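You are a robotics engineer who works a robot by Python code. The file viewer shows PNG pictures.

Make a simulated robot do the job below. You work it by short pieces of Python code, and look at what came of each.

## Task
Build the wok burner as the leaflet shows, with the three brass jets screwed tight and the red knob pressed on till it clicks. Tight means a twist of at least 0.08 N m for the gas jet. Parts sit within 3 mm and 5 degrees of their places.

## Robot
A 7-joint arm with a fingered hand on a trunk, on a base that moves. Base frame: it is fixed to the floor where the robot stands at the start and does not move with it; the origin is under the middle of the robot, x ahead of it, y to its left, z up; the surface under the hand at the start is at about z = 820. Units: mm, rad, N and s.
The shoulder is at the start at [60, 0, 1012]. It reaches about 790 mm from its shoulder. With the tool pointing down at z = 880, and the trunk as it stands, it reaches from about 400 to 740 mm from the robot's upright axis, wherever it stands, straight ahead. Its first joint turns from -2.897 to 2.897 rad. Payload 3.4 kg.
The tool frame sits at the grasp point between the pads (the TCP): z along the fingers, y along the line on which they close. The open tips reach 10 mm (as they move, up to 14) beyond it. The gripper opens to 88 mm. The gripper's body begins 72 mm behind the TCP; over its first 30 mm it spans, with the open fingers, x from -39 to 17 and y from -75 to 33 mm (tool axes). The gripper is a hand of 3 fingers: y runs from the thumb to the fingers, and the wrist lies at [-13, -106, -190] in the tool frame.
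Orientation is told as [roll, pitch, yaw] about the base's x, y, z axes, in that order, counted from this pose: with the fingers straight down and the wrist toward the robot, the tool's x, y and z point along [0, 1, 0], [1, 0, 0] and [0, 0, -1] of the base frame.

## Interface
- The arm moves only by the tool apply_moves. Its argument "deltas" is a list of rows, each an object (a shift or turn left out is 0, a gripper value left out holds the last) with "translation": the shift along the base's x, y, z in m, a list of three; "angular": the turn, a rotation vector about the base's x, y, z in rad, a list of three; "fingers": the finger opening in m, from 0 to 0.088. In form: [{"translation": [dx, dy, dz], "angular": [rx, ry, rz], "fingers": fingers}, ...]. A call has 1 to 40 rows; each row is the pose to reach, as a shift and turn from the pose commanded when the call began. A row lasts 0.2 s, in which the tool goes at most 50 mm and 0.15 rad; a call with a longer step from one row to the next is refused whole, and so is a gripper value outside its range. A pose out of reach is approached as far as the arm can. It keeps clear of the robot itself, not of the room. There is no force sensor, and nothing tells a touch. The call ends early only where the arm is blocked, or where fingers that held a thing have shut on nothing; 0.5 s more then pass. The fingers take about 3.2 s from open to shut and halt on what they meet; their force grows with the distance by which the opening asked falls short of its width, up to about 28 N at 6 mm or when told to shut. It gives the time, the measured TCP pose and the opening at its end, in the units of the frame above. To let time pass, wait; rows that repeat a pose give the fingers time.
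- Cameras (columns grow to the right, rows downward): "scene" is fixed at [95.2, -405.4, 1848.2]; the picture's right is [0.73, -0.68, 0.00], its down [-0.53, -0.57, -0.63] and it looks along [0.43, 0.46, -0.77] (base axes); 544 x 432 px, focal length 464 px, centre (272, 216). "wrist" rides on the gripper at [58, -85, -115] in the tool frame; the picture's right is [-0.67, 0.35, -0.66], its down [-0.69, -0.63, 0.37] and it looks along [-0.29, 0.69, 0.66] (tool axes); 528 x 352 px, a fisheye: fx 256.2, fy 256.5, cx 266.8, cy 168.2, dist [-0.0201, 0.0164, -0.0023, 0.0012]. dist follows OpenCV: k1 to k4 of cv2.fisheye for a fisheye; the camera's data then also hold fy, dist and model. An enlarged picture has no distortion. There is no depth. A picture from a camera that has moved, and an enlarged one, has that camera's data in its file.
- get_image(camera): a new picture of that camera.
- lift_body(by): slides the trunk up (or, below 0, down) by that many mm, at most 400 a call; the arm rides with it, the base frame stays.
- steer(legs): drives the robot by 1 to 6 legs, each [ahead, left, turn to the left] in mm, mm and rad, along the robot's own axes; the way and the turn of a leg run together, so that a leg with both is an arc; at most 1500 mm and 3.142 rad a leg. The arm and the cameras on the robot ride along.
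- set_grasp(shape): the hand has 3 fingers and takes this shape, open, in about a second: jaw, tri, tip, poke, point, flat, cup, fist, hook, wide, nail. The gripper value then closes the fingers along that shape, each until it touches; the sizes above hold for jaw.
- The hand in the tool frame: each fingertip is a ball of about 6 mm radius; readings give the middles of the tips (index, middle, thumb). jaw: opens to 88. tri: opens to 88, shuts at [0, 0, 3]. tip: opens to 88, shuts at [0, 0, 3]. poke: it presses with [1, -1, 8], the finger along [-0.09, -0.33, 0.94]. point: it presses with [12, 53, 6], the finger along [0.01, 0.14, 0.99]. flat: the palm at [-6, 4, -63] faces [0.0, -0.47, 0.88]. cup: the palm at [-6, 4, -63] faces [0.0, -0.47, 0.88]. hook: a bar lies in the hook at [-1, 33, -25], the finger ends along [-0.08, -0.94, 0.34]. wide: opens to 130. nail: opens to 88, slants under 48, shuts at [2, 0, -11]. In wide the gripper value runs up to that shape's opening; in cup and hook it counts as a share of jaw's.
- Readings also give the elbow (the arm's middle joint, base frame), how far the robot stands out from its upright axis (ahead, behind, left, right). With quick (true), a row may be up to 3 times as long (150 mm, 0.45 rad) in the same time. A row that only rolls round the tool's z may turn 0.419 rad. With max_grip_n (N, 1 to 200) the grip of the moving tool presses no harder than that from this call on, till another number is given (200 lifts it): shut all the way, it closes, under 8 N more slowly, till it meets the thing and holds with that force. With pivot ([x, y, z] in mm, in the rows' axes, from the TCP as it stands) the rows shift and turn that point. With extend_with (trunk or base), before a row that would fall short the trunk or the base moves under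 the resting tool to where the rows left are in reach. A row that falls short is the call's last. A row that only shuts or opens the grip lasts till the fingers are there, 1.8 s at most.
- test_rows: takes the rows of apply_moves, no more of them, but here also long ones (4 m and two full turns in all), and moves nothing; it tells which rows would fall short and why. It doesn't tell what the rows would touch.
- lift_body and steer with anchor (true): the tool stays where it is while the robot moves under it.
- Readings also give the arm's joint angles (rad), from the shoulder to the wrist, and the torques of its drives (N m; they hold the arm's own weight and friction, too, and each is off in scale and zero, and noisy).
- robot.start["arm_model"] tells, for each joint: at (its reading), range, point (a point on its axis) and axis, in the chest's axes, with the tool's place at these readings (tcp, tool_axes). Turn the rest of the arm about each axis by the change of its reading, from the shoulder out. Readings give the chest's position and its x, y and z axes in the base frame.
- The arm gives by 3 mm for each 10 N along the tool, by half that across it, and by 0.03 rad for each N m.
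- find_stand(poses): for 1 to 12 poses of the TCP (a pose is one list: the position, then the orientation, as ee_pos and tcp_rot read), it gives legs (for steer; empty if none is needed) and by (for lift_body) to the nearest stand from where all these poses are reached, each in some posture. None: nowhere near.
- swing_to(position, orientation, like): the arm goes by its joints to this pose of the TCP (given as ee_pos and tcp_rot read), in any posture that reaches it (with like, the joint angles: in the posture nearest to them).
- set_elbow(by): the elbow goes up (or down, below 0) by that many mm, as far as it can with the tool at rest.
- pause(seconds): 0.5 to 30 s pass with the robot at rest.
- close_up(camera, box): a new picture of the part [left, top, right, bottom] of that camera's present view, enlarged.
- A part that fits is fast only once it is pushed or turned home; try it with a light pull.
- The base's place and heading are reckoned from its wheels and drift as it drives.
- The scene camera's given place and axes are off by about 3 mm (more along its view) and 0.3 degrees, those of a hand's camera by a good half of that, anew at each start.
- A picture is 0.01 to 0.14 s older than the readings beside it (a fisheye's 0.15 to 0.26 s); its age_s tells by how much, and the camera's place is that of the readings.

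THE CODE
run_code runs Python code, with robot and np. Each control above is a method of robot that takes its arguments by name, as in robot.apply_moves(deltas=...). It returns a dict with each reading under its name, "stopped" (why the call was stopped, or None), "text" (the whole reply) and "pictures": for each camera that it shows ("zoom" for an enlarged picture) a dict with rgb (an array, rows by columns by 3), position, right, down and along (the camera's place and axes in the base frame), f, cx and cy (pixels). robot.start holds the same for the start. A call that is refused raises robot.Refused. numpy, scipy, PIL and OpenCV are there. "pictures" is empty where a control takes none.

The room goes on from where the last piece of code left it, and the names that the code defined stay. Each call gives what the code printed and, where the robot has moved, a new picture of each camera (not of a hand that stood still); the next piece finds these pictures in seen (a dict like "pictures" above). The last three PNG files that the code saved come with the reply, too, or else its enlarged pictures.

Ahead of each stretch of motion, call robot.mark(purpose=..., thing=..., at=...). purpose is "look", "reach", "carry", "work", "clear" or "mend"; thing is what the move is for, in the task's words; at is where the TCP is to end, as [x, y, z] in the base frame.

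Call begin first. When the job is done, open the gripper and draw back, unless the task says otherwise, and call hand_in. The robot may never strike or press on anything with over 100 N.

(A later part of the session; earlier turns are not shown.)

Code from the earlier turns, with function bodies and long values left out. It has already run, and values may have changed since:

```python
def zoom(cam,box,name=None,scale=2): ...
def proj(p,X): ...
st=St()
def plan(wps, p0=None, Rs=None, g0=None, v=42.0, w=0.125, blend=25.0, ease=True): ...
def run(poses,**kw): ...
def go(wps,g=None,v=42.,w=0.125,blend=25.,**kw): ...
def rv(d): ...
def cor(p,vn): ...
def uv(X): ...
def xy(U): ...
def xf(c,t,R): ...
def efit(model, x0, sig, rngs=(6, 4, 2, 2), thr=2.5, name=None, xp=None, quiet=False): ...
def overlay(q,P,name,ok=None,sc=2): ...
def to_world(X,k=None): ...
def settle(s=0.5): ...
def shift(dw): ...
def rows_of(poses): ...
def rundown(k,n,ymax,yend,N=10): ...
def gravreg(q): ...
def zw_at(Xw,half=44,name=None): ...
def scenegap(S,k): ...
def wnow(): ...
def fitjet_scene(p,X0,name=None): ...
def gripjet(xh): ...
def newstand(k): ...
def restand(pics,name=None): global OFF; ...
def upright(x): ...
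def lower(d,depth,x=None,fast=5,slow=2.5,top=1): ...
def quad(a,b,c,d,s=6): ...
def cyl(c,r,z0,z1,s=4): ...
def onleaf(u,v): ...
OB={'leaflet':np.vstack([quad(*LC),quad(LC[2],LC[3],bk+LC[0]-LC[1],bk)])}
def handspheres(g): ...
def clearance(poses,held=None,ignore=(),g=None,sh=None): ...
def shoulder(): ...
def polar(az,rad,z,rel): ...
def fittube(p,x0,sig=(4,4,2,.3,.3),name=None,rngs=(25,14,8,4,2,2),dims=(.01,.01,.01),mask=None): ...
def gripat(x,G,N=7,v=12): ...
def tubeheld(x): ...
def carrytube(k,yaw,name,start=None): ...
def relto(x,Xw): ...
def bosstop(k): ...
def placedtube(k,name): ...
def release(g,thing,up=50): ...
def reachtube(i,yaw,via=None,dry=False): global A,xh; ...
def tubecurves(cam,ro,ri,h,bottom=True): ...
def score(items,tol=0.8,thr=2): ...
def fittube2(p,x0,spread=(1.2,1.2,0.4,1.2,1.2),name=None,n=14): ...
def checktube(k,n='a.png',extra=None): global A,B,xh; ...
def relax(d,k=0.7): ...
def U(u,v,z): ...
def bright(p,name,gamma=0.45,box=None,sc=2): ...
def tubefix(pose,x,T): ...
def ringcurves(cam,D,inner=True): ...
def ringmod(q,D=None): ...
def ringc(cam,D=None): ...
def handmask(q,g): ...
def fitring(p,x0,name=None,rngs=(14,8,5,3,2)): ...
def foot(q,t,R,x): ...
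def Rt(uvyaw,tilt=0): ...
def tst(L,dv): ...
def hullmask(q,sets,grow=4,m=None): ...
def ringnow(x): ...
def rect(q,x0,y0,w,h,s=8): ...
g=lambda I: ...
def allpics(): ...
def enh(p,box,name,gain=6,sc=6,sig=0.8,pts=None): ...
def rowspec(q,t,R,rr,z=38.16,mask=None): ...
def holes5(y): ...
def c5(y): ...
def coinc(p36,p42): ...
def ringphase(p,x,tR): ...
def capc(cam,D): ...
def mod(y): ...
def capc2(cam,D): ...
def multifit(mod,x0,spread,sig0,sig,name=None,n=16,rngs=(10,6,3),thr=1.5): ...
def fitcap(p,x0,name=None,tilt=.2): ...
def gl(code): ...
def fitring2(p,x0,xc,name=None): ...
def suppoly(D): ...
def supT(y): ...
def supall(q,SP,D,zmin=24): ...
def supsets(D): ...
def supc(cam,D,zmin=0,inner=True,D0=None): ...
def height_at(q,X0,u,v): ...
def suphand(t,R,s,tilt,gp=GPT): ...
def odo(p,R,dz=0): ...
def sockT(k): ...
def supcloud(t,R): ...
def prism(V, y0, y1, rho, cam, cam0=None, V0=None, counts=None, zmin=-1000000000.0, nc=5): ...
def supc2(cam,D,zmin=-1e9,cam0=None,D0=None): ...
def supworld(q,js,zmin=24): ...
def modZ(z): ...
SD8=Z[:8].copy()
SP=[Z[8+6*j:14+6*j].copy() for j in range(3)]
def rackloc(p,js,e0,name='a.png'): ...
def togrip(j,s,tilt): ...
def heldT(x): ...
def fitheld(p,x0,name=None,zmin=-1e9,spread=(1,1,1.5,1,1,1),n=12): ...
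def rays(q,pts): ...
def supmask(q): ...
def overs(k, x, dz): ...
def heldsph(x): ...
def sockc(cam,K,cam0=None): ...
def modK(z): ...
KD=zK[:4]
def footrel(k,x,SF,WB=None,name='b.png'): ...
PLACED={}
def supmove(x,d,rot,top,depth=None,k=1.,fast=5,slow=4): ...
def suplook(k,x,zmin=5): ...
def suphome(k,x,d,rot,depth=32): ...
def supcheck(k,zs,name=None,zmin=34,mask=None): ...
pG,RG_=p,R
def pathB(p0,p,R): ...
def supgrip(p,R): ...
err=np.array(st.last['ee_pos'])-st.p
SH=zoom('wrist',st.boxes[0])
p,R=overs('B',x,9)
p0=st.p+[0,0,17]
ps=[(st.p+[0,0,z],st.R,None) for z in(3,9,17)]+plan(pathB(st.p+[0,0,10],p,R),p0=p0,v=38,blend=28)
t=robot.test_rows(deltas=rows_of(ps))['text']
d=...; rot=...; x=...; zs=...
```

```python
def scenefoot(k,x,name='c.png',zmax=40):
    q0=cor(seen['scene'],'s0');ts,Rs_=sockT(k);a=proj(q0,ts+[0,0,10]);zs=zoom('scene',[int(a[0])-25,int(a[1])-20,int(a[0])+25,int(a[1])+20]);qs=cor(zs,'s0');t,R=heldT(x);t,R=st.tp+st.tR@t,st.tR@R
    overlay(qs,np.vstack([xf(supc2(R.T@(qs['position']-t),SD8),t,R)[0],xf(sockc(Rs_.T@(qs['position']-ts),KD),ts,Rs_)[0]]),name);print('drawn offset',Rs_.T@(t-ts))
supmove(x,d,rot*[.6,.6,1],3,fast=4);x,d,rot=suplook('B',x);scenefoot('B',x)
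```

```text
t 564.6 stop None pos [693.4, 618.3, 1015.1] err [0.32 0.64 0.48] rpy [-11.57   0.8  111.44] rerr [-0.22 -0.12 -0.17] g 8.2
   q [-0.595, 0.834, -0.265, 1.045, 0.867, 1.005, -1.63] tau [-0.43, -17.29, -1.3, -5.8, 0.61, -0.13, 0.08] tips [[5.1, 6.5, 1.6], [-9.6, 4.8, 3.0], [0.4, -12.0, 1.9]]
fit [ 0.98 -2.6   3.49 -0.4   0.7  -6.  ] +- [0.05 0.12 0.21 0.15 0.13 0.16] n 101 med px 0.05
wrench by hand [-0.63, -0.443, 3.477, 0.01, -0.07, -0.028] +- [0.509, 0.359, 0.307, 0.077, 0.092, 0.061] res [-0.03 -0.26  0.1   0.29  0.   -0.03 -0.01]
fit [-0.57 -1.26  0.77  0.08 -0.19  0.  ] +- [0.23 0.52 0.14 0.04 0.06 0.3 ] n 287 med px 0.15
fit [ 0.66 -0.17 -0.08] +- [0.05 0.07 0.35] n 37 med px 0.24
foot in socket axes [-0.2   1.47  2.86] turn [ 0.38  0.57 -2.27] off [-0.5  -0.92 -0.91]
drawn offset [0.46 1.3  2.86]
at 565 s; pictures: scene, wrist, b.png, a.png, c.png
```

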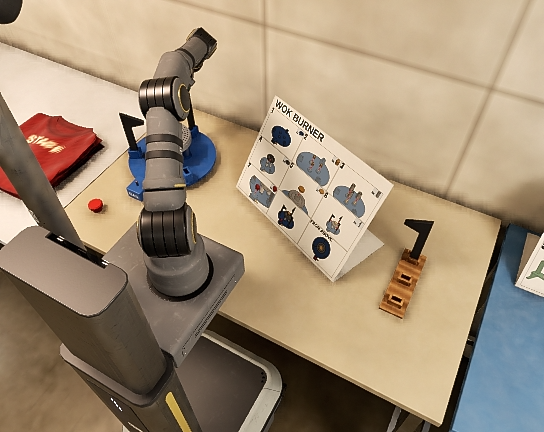

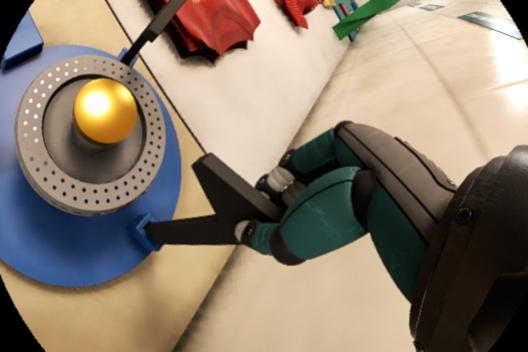

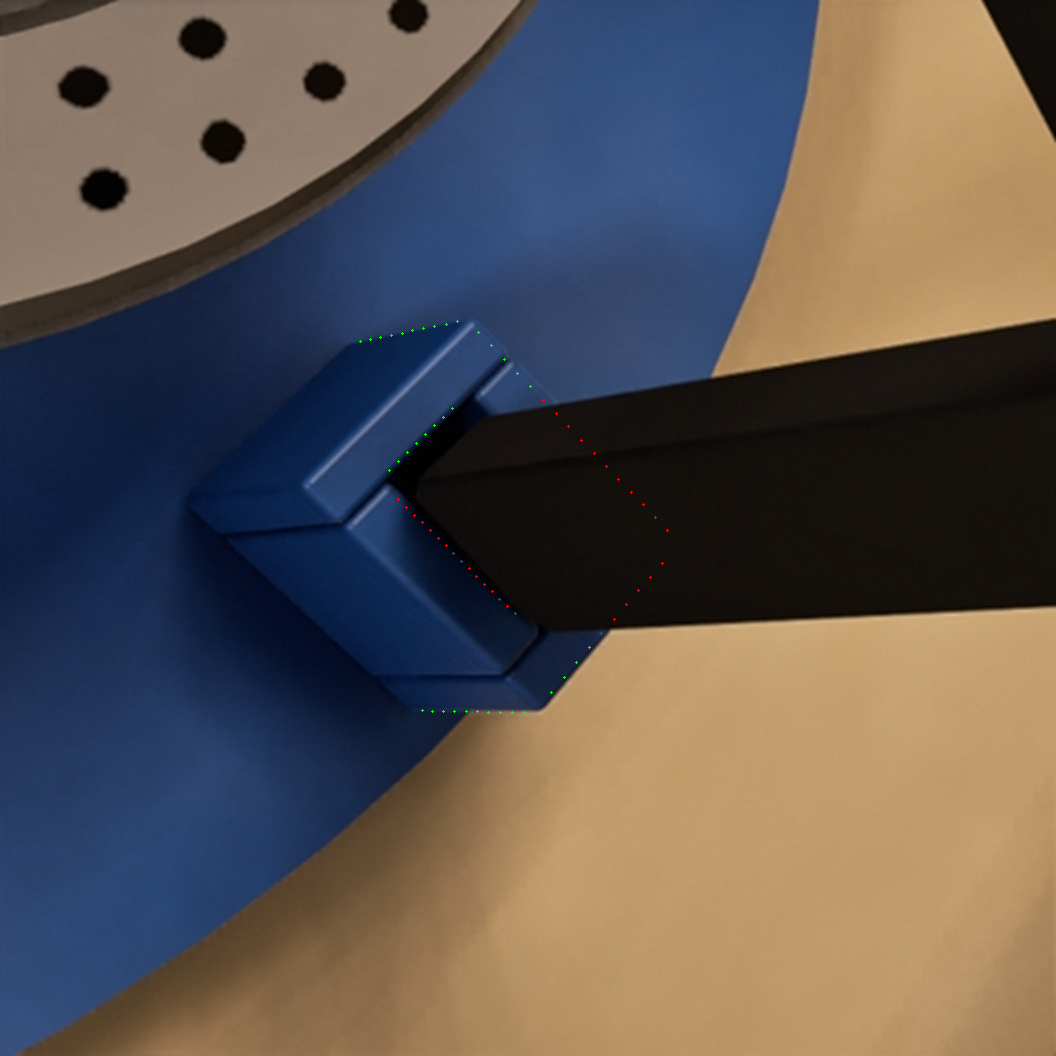

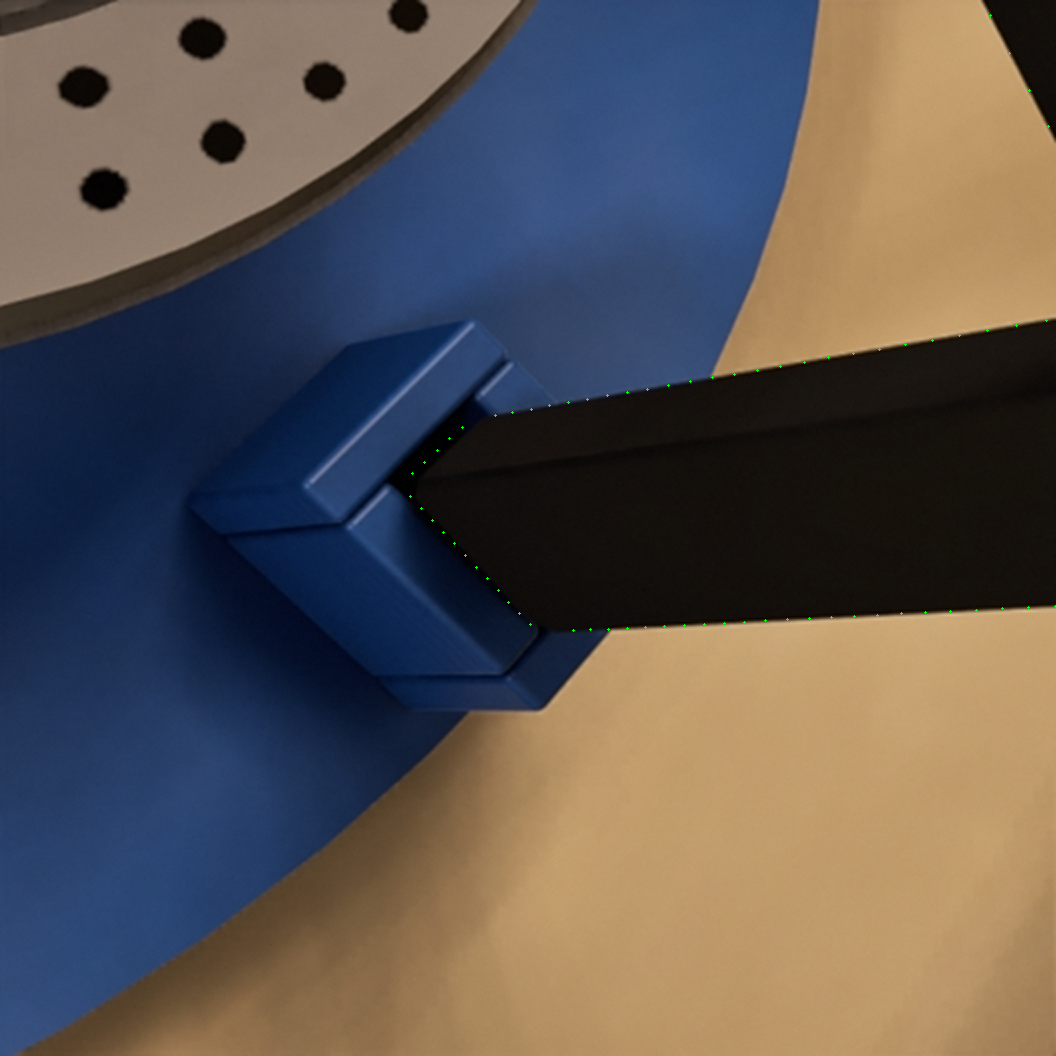

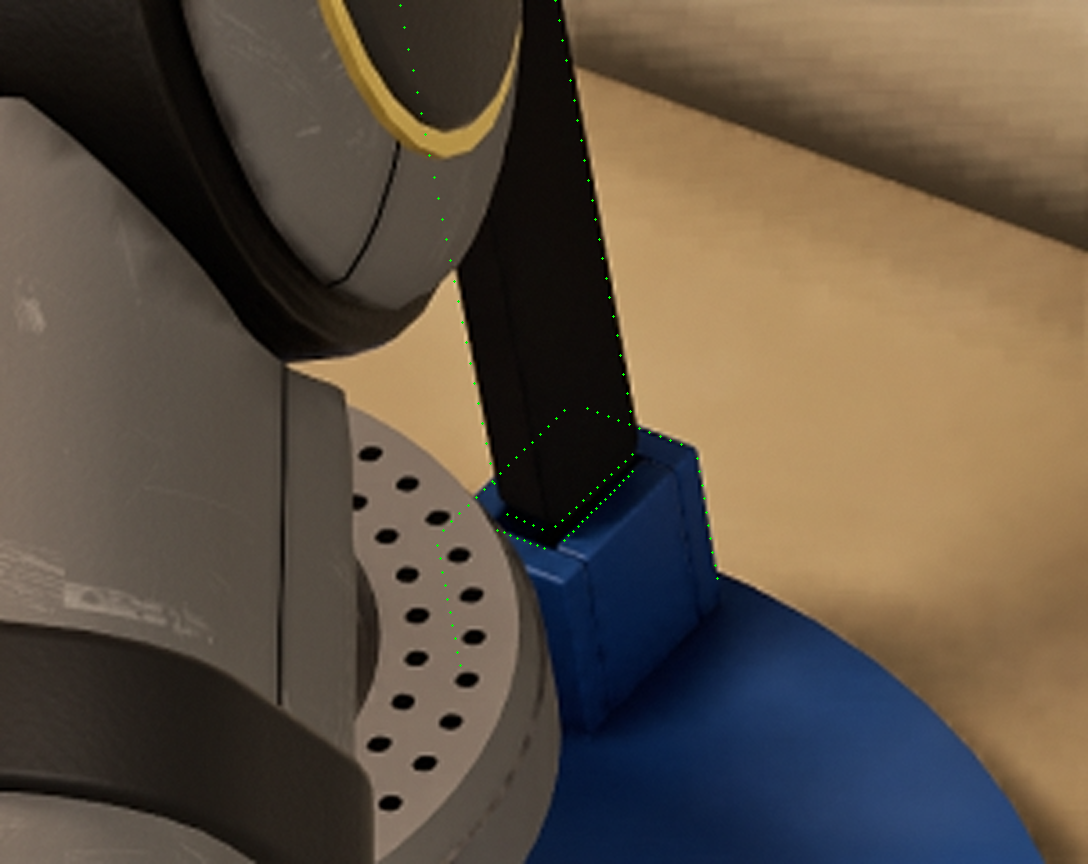

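```python
def supenter(x,d,rot,kz=.65):
    t,_=heldT(x);Rn=rv([0,0,-kz*rot[2]])@st.R;b=shift(-d*[1,1,0])+st.R@t-Rn@t
    return run([(b-[0,0,z],Rn,None) for z in(.1*d[2],.45*d[2],d[2],d[2]+2.5,d[2]+5.5)])
supenter(x,d,rot);x,d,rot=suplook('B',x,zmin=10)
```

```text
t 566.5 stop None pos [692.9, 618.6, 1007.0] err [ 0.49 -0.22  0.74] rpy [-11.46   0.69 113.04] rerr [-0.16  0.02 -0.04] g 8.1
   q [-0.583, 0.857, -0.25, 1.03, 0.871, 1.016, -1.66] tau [0.12, -17.12, -1.25, -5.83, 0.67, -0.13, 0.07] tips [[5.3, 6.1, 0.9], [-9.6, 4.8, 3.0], [0.4, -12.0, 1.9]]
fit [ 0.96 -2.66  3.45 -0.38  0.49 -5.77] +- [0.05 0.12 0.21 0.15 0.13 0.15] n 99 med px 0.03
wrench by hand [-0.61, -0.294, 3.363, -0.01, -0.069, -0.052] +- [0.509, 0.36, 0.307, 0.077, 0.092, 0.061] res [-0.09 -0.22  0.02  0.25 -0.   -0.03 -0.  ]
fit [-0.94 -1.38  0.9   0.03 -0.18  0.  ] +- [0.23 0.52 0.15 0.04 0.06 0.3 ] n 277 med px 0.14
fit [ 0.03 -0.86 -0.64] +- [0.06 0.07 0.25] n 29 med px 0.28
foot in socket axes [ 1.18  1.12 -5.05] turn [0.36 0.27 0.16] off [-0.25 -1.32 -0.46]
at 567 s; pictures: scene, wrist, b.png, a.png
```

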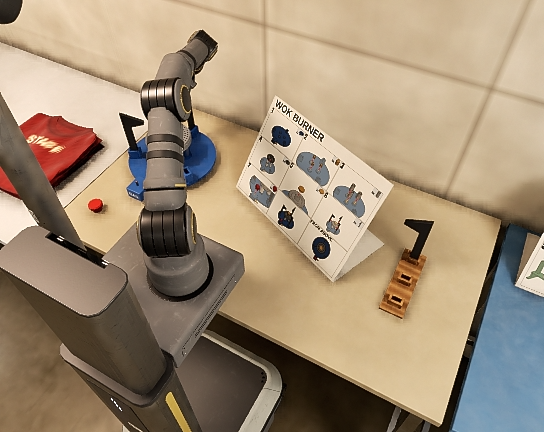

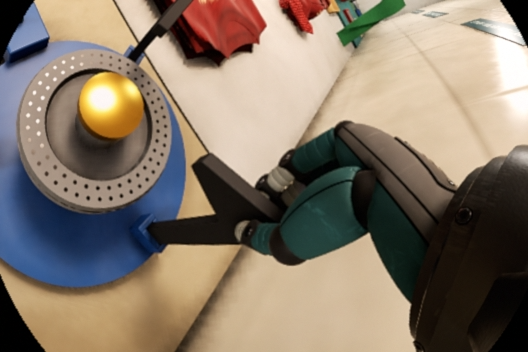

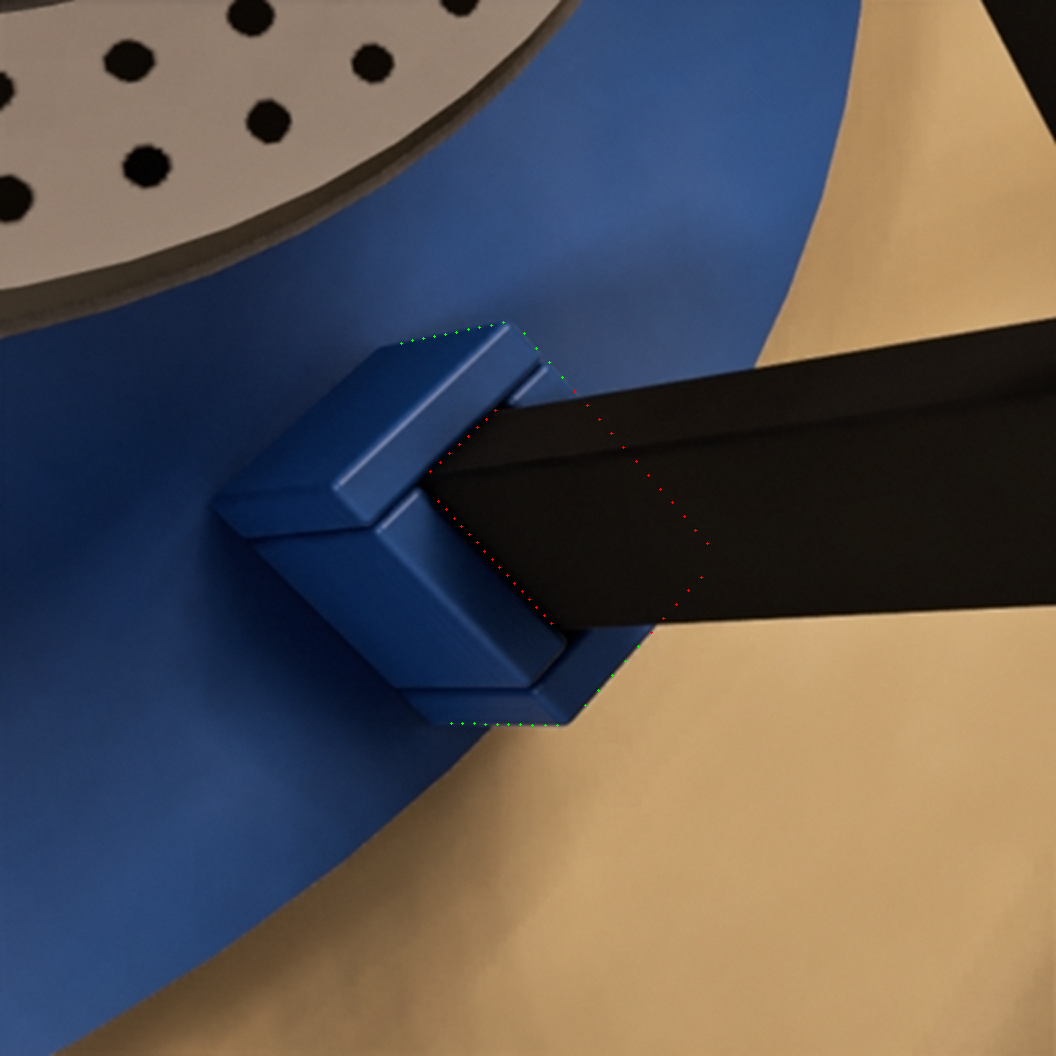

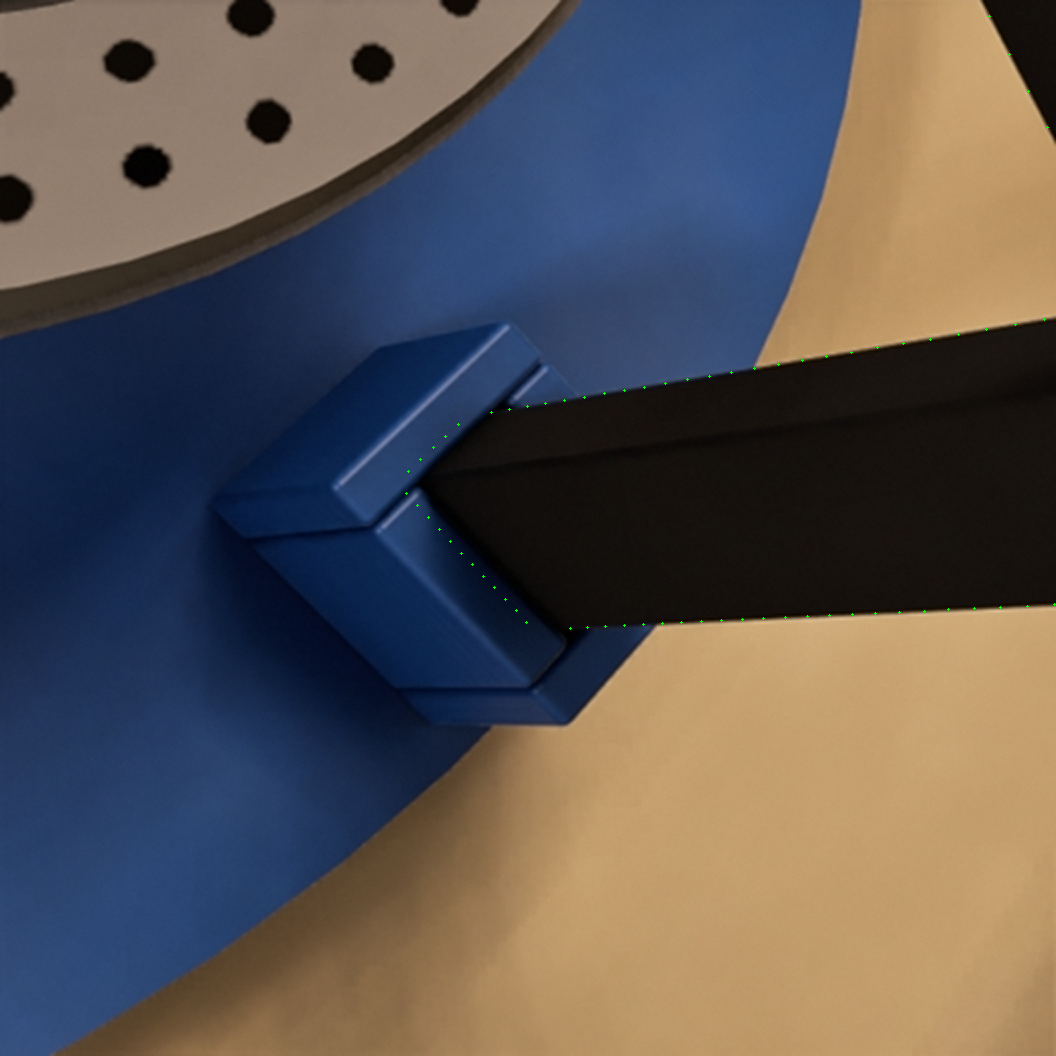

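```python
suphome('B',x,d*[.5,.5,1],rot,31.5);x,d,rot=suplook('B',x,zmin=36)
ts,Rs_=sockT('B');PLACED['B']=(ts-[0,0,30],Rs_);OB['supB']=supcloud(*PLACED['B'])
E0=np.array([4.3,2.7,0]);t_,R_=supT(SP[2]);pg,Rg=odo(*suphand(t_+E0,R_,1,0))
W=[(st.p+[0,0,80],Rt(92,11),30),(U(790,220,1085),Rt(55,8),32),(U(700,-40,1100),Rt(25,4),None),(U(650,-300,1125),Rt(4,0),None),(pg+xy([-25,-5,125]),Rg,None),(pg+[0,0,55],Rg,None),(pg+[0,0,12],Rg,32)]
ps=plan(W,g0=24,blend=22);clearance(ps);print(robot.test_rows(deltas=rows_of(ps))['text']);print(np.round([uv(to_world(p)) for p,_,_ in ps[:4]+ps[-7:]]))
```

```text
t 568.6 stop None pos [693.3, 616.7, 983.5] err [-0.14 -2.19  3.69] rpy [-11.57   0.63 113.04] rerr [-0.06 -0.06  0.07] g 8.2
   q [-0.572, 0.883, -0.227, 1.063, 0.887, 0.965, -1.707] tau [-0.05, -14.27, -1.25, -5.04, 0.26, 0.11, 0.17] tips [[5.3, 6.1, 0.9], [-9.6, 4.8, 3.0], [0.4, -12.0, 1.9]]
fit [ 0.86 -2.78  2.97 -0.52  0.65 -5.68] +- [0.05 0.13 0.23 0.17 0.15 0.16] n 96 med px 0.04
wrench by hand [-0.923, -0.084, -1.641, -0.051, -0.067, -0.079] +- [0.512, 0.363, 0.315, 0.077, 0.092, 0.061] res [-0.11 -0.17  0.03  0.15 -0.02 -0.02  0.  ]
fit [-0.67 -0.28  1.19  0.08 -0.19 -0.01] +- [0.21 0.52 0.17 0.05 0.06 0.3 ] n 246 med px 0.17
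fit [ 0.12 -0.79 -0.02] +- [0.06 0.05 0.22] n 30 med px 0.31
foot in socket axes [  0.34   1.12 -29.18] turn [ 0.23  0.46 -0.33] off [-0.93 -1.57  1.35]
rows 28 wrist dist 328 546 {'leaflet': (35, 21, 0), 'sup3': (6, 27, 10), 'supB': (3, 0, 10)}
every row is in reach
fingertips at the last pose, as now bent (base frame): [[830.0, -148.0, 981.0], [832.0, -160.0, 978.0], [814.0, -157.0, 980.0]]
[[ 851.  377.  994.]
 [ 851.  377. 1021.]
 [ 848.  369. 1054.]
 [ 838.  344. 1065.]
 [ 669. -330. 1116.]
 [ 690. -364. 1106.]
 [ 710. -393. 1092.]
 [ 726. -402. 1062.]
 [ 737. -400. 1022.]
 [ 740. -399.  995.]
 [ 740. -399.  981.]]
at 569 s; pictures: scene, wrist, b.png, a.png
```

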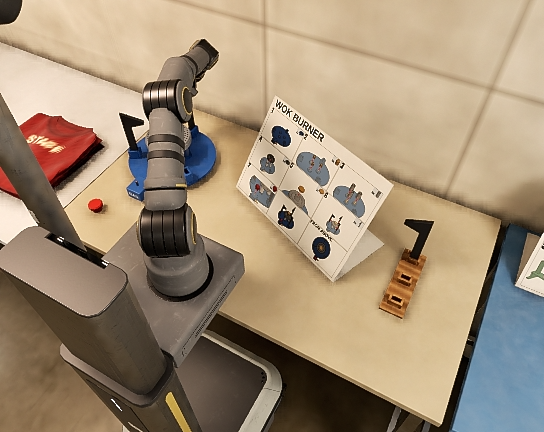

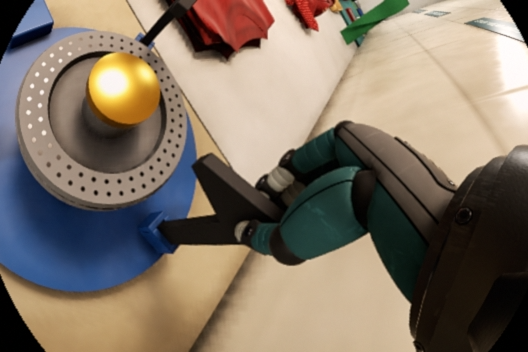

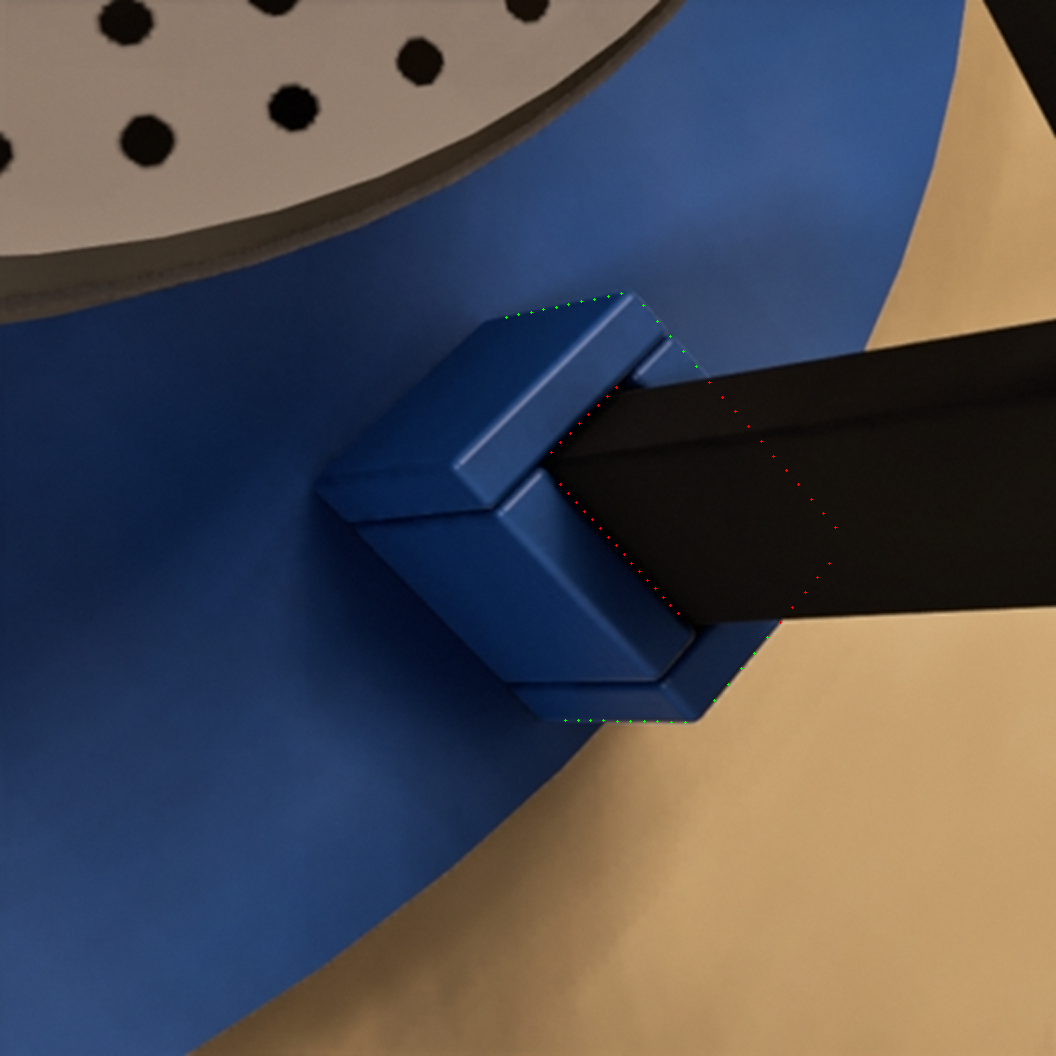

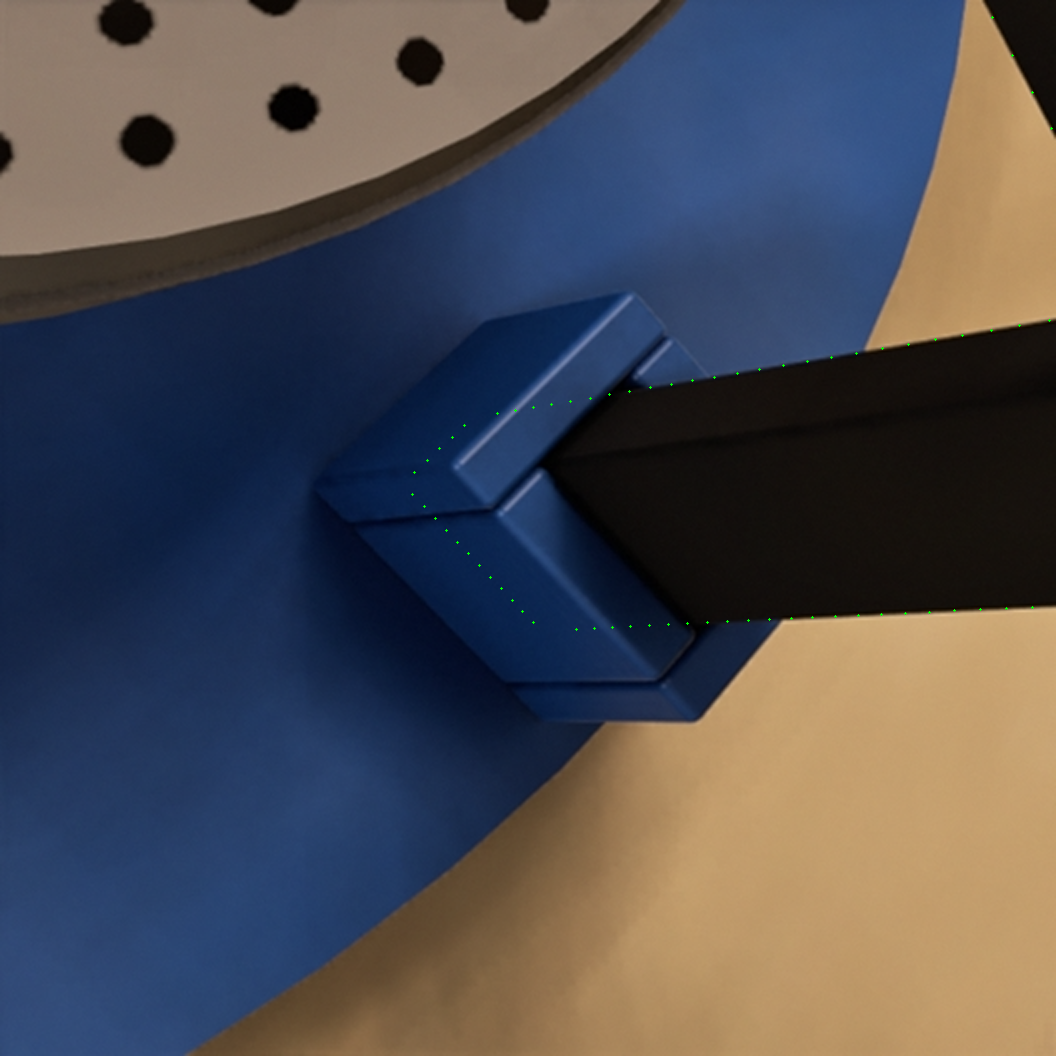

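```python
robot.mark(purpose='clear',thing='pan support',at=(st.p+[0,0,80]).tolist())
p1=st.p+[0,0,1.5]+st.R@[0,-.8,0];run([(p1,st.R,None),(p1,st.R,26)])
robot.mark(purpose='reach',thing='pan support',at=pg.tolist())
go(W,blend=22);settle();st.s,st.tilt=1,0
SW1=zoom('wrist',[130,110,330,310]);rackloc(SW1,[2],E0);pG,RG_=togrip(2,1,0);zs=zoom('scene',[150,75,240,147],'b.png',2.5);supcheck('B',zs)
x=np.array([0,-1.5,3.5,0,0,-3.]);p,R=overs('R',x,9)
def pathR(p0,p,R): return [(p0+xy([-4,-3,50]),None,None),(U(640,-395,1095),Rt(-3),None),(U(595,-280,1125),Rt(-8),None),(U(640,-100,1135),Rt(-15),None),(U(690,60,1120),Rt(-22),None),(p+xy([0,-25,55]),R,None),(p+[0,0,25],R,None),(p,R,None)]
ps=plan(pathR(pG+[0,0,10],p,R),p0=pG,v=38,blend=24);clearance(ps,held=heldsph(x),g=8,ignore=('sup3',));print(robot.test_rows(deltas=rows_of(ps))['text'])
```

```text
t 570.7 stop None pos [692.8, 616.8, 983.5] err [-0.96 -1.35  2.18] rpy [-11.46   0.69 113.04] rerr [-0.16  0.03  0.07] g 25.1
   q [-0.571, 0.883, -0.227, 1.066, 0.887, 0.967, -1.709] tau [-0.02, -15.05, -1.31, -4.92, 0.32, 0.04, 0.09] tips [[5.0, 19.4, 2.9], [-9.0, 20.0, 4.1], [0.6, -19.8, 3.3]]
t 577.6 stop None pos [824.5, -154.0, 980.2] err [-1.49 -0.14 -1.04] rpy [ 0.29  0.   18.56] rerr [ 0.2  -0.16  0.17] g 30.1
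   q [0.623, 1.073, -0.866, 1.005, 1.422, 1.265, -1.534] tau [-0.28, -15.56, -3.83, -3.63, 0.33, 0.07, 0.08] tips [[5.5, 22.0, 3.5], [-8.9, 21.1, 4.8], [0.0, -22.6, 3.3]]
fit [-5.69 -3.42  1.36  0.11  0.17  0.16] +- [0.21 0.08 0.33 0.07 0.13 0.13] n 90 med px 0.12
shift uv [  0.61   0.52 -12.22] turn uv [-0.24  0.07 -0.29]
fit [ -0.37   0.32 -30.03  -0.05   0.    -0.68] +- [0.27 0.23 0.48 0.13 0.15 0.16] n 122 med px 0.09
rows 27 wrist dist 289 536 {'leaflet': (39, 0, 41), 'burner': (6, 26, 23), 'ring': (32, 26, 25)}
every row is in reach
fingertips at the last pose, as now bent (base frame): [[595.0, 479.0, 1019.0], [592.0, 465.0, 1018.0], [551.0, 481.0, 1019.0]]
at 578 s; pictures: scene, wrist, a.png, b.png
```

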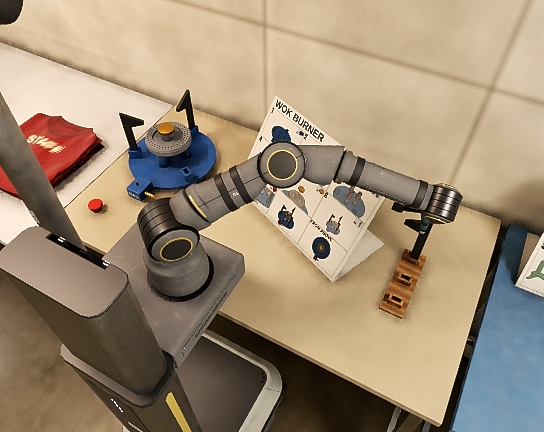

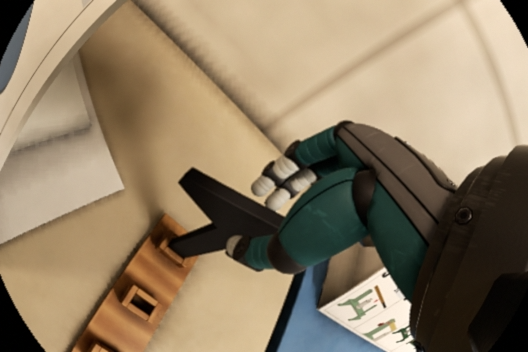

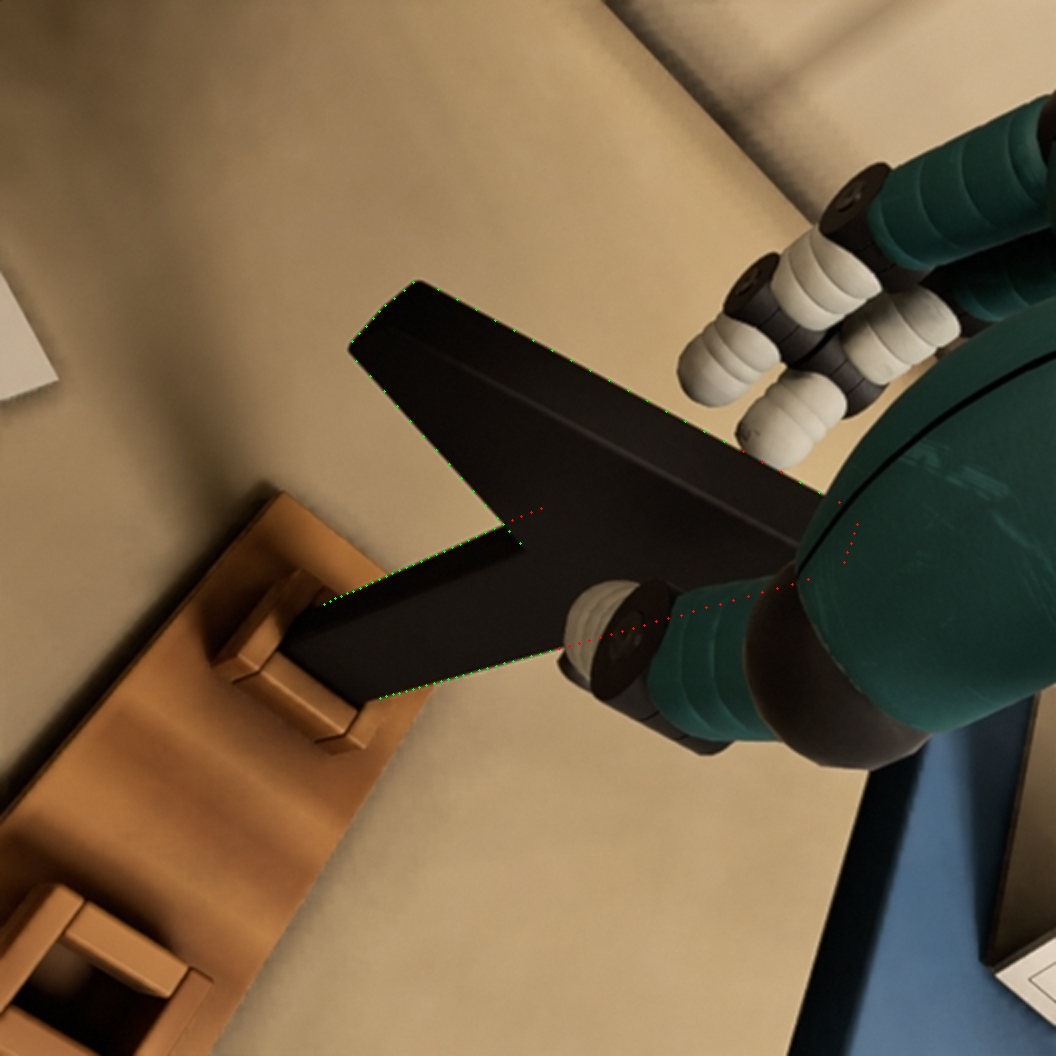

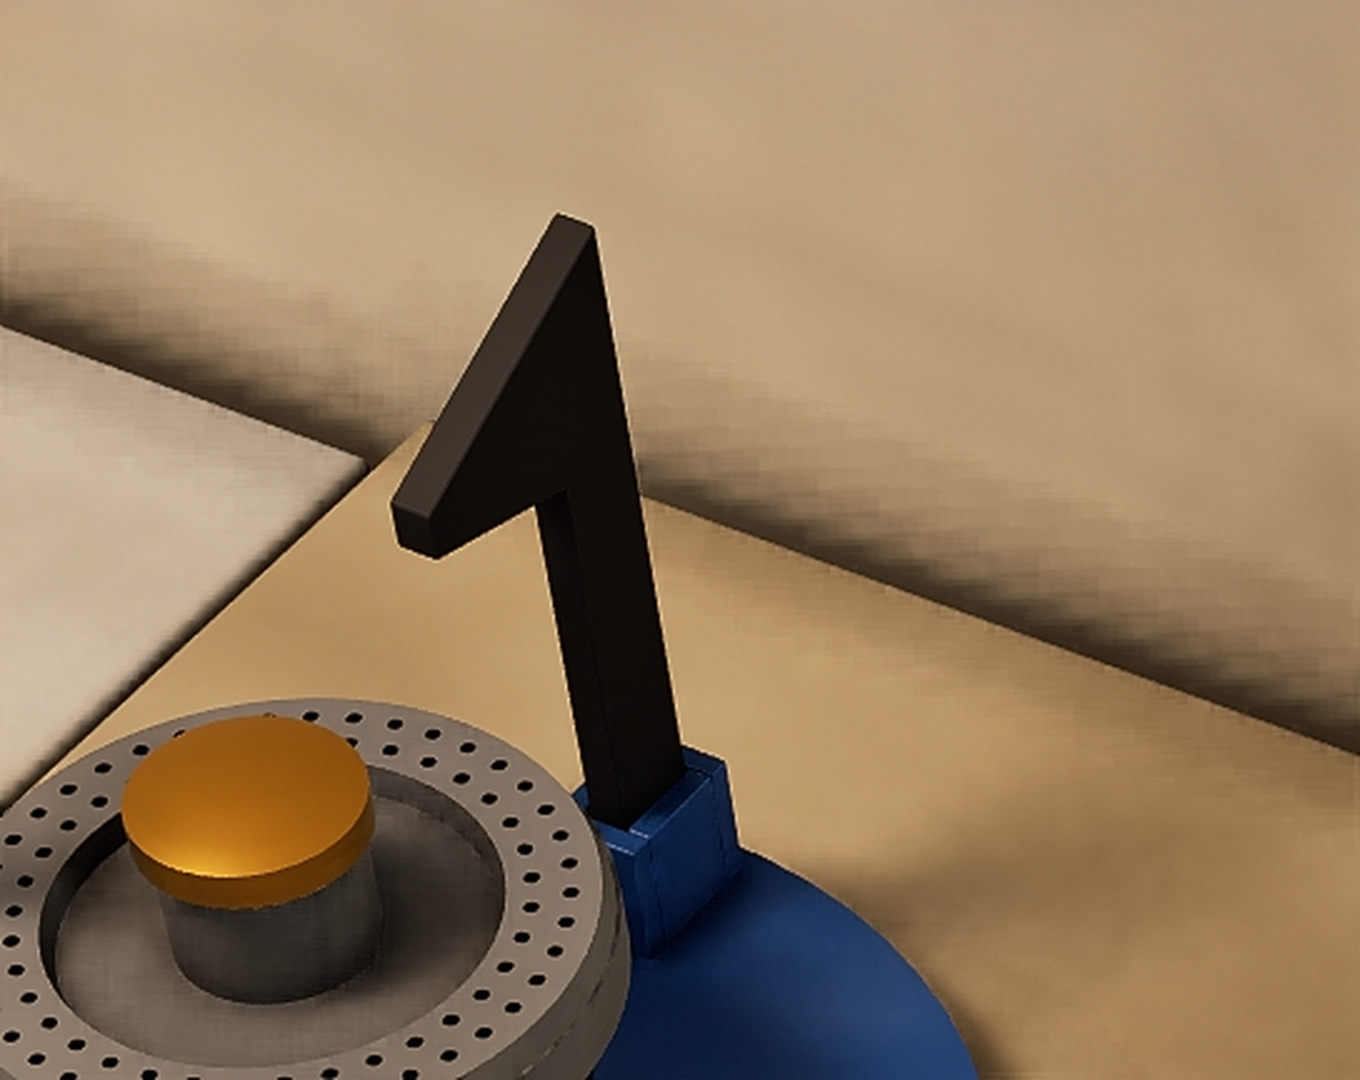

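```python
def supgrip(p,R):
    d=p-st.p;run([(st.p+d*[.6,.6,.3],R,29),(st.p+d*[1,1,.7],R,26),(p,R,22)]);run([(p,R,0)],max_grip_n=7);run([(p,R,0)],max_grip_n=13);settle()
err=np.array(st.last['ee_pos'])-st.p;supgrip(pG+.5*err,RG_)
st.boxes=[[145,130,305,290],[132,203,220,291],[20,70,300,350]]
SH=zoom('wrist',st.boxes[0]);x=fitheld(SH,[-.7,-.5,4,0,0,-2],'a.png',zmin=24,spread=(.7,.7,.7,.3,.3,1))
if np.abs(x[:3]-[-.7,0,4]).max()<3.5 and np.abs(x[3:5]).max()<1.5:
    OB.pop('sup3');p,R=overs('R',x,9);robot.mark(purpose='carry',thing='pan support',at=(p-[0,0,39]).tolist())
    p0=st.p+[0,0,17];ps=[(st.p+[0,0,z],st.R,None) for z in(3,9,17)]+plan(pathR(st.p+[0,0,10],p,R),p0=p0,v=38,blend=24);clearance(ps,held=heldsph(x),g=8);t=robot.test_rows(deltas=rows_of(ps))['text'];print(t)
    if t.startswith('every'):
        run(ps);settle();x,d,rot=suplook('R',x);scenefoot('R',x)
```

```text
t 579.2 stop None pos [825.6, -154.1, 969.8] err [-1.61 -0.3   1.4 ] rpy [ 0.06  0.4  18.05] rerr [ 0.1   0.16 -0.05] g 21.3
   q [0.616, 1.086, -0.859, 1.016, 1.426, 1.237, -1.539] tau [0.25, -14.68, -3.52, -4.09, 0.41, 0.09, 0.06] tips [[5.9, 15.0, 3.0], [-9.0, 15.8, 3.2], [-0.5, -15.1, 1.5]]
t 580.6 stop None pos [825.6, -154.2, 969.4] err [-1.61 -0.4   1.  ] rpy [ 0.06  0.4  18.05] rerr [ 0.1   0.16 -0.05] g 6.4
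   q [0.616, 1.087, -0.859, 1.016, 1.426, 1.237, -1.541] tau [0.06, -15.03, -3.81, -3.77, 0.37, 0.07, 0.12] tips [[5.4, 7.2, 2.8], [-9.0, 8.1, 3.5], [0.4, -10.3, 1.5]]
t 581.2 stop None pos [826.2, -153.5, 968.1] err [-1.01  0.3  -0.3 ] rpy [ 0.06  0.4  18.05] rerr [ 0.1   0.16 -0.05] g 5.7
   q [0.616, 1.087, -0.859, 1.016, 1.426, 1.237, -1.541] tau [-0.21, -15.28, -3.71, -3.81, 0.42, 0.15, 0.11] tips [[6.0, 7.3, 2.2], [-8.7, 6.7, 3.2], [1.3, -11.4, 2.5]]
fit [-0.   -1.63  3.08 -0.7   0.25 -0.29] +- [0.06 0.13 0.24 0.16 0.11 0.15] n 97 med px 0.05
rows 29 wrist dist 288 536 {'leaflet': (38, 0, 41), 'burner': (6, 28, 23), 'ring': (31, 28, 26)}
every row is in reach
fingertips at the last pose, as now bent (base frame): [[579.0, 483.0, 1019.0], [576.0, 468.0, 1019.0], [562.0, 482.0, 1020.0]]
t 588.8 stop None pos [571.0, 479.8, 1023.3] err [-0.37  0.95  2.  ] rpy [  0.     0.   -12.15] rerr [ 0.    0.   -0.21] g 4.3
   q [-1.878, 1.758, -1.991, 1.955, 1.302, 1.447, 0.442] tau [0.49, -9.97, -7.18, 0.19, -0.23, -0.66, 0.09] tips [[5.1, 7.0, 3.4], [-8.9, 5.8, 1.7], [1.4, -10.6, 2.9]]
fit [-0.31 -1.9   3.64  0.13  0.23 -3.36] +- [0.05 0.11 0.2  0.14 0.1  0.15] n 97 med px 0.04
wrench by hand [0.03, 0.526, 3.111, -0.092, 0.004, -0.054] +- [0.459, 0.361, 0.493, 0.07, 0.089, 0.056] res [ 0.16  0.34 -0.19 -0.15 -0.    0.02 -0.  ]
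fit [-0.24 -0.3   0.8   0.11 -0.05  0.01] +- [0.54 0.16 0.17 0.04 0.04 0.3 ] n 364 med px 0.16
fit [-0.23 -0.53  0.54] +- [0.04 0.04 0.22] n 43 med px 0.13
foot in socket axes [ 0.55  3.33 10.32] turn [ 0.09  0.23 -3.78] off [-0.8   0.26 -0.02]
drawn offset [ 0.29  2.8  10.32]
at 590 s; pictures: scene, wrist, b.png, a.png, c.png
```

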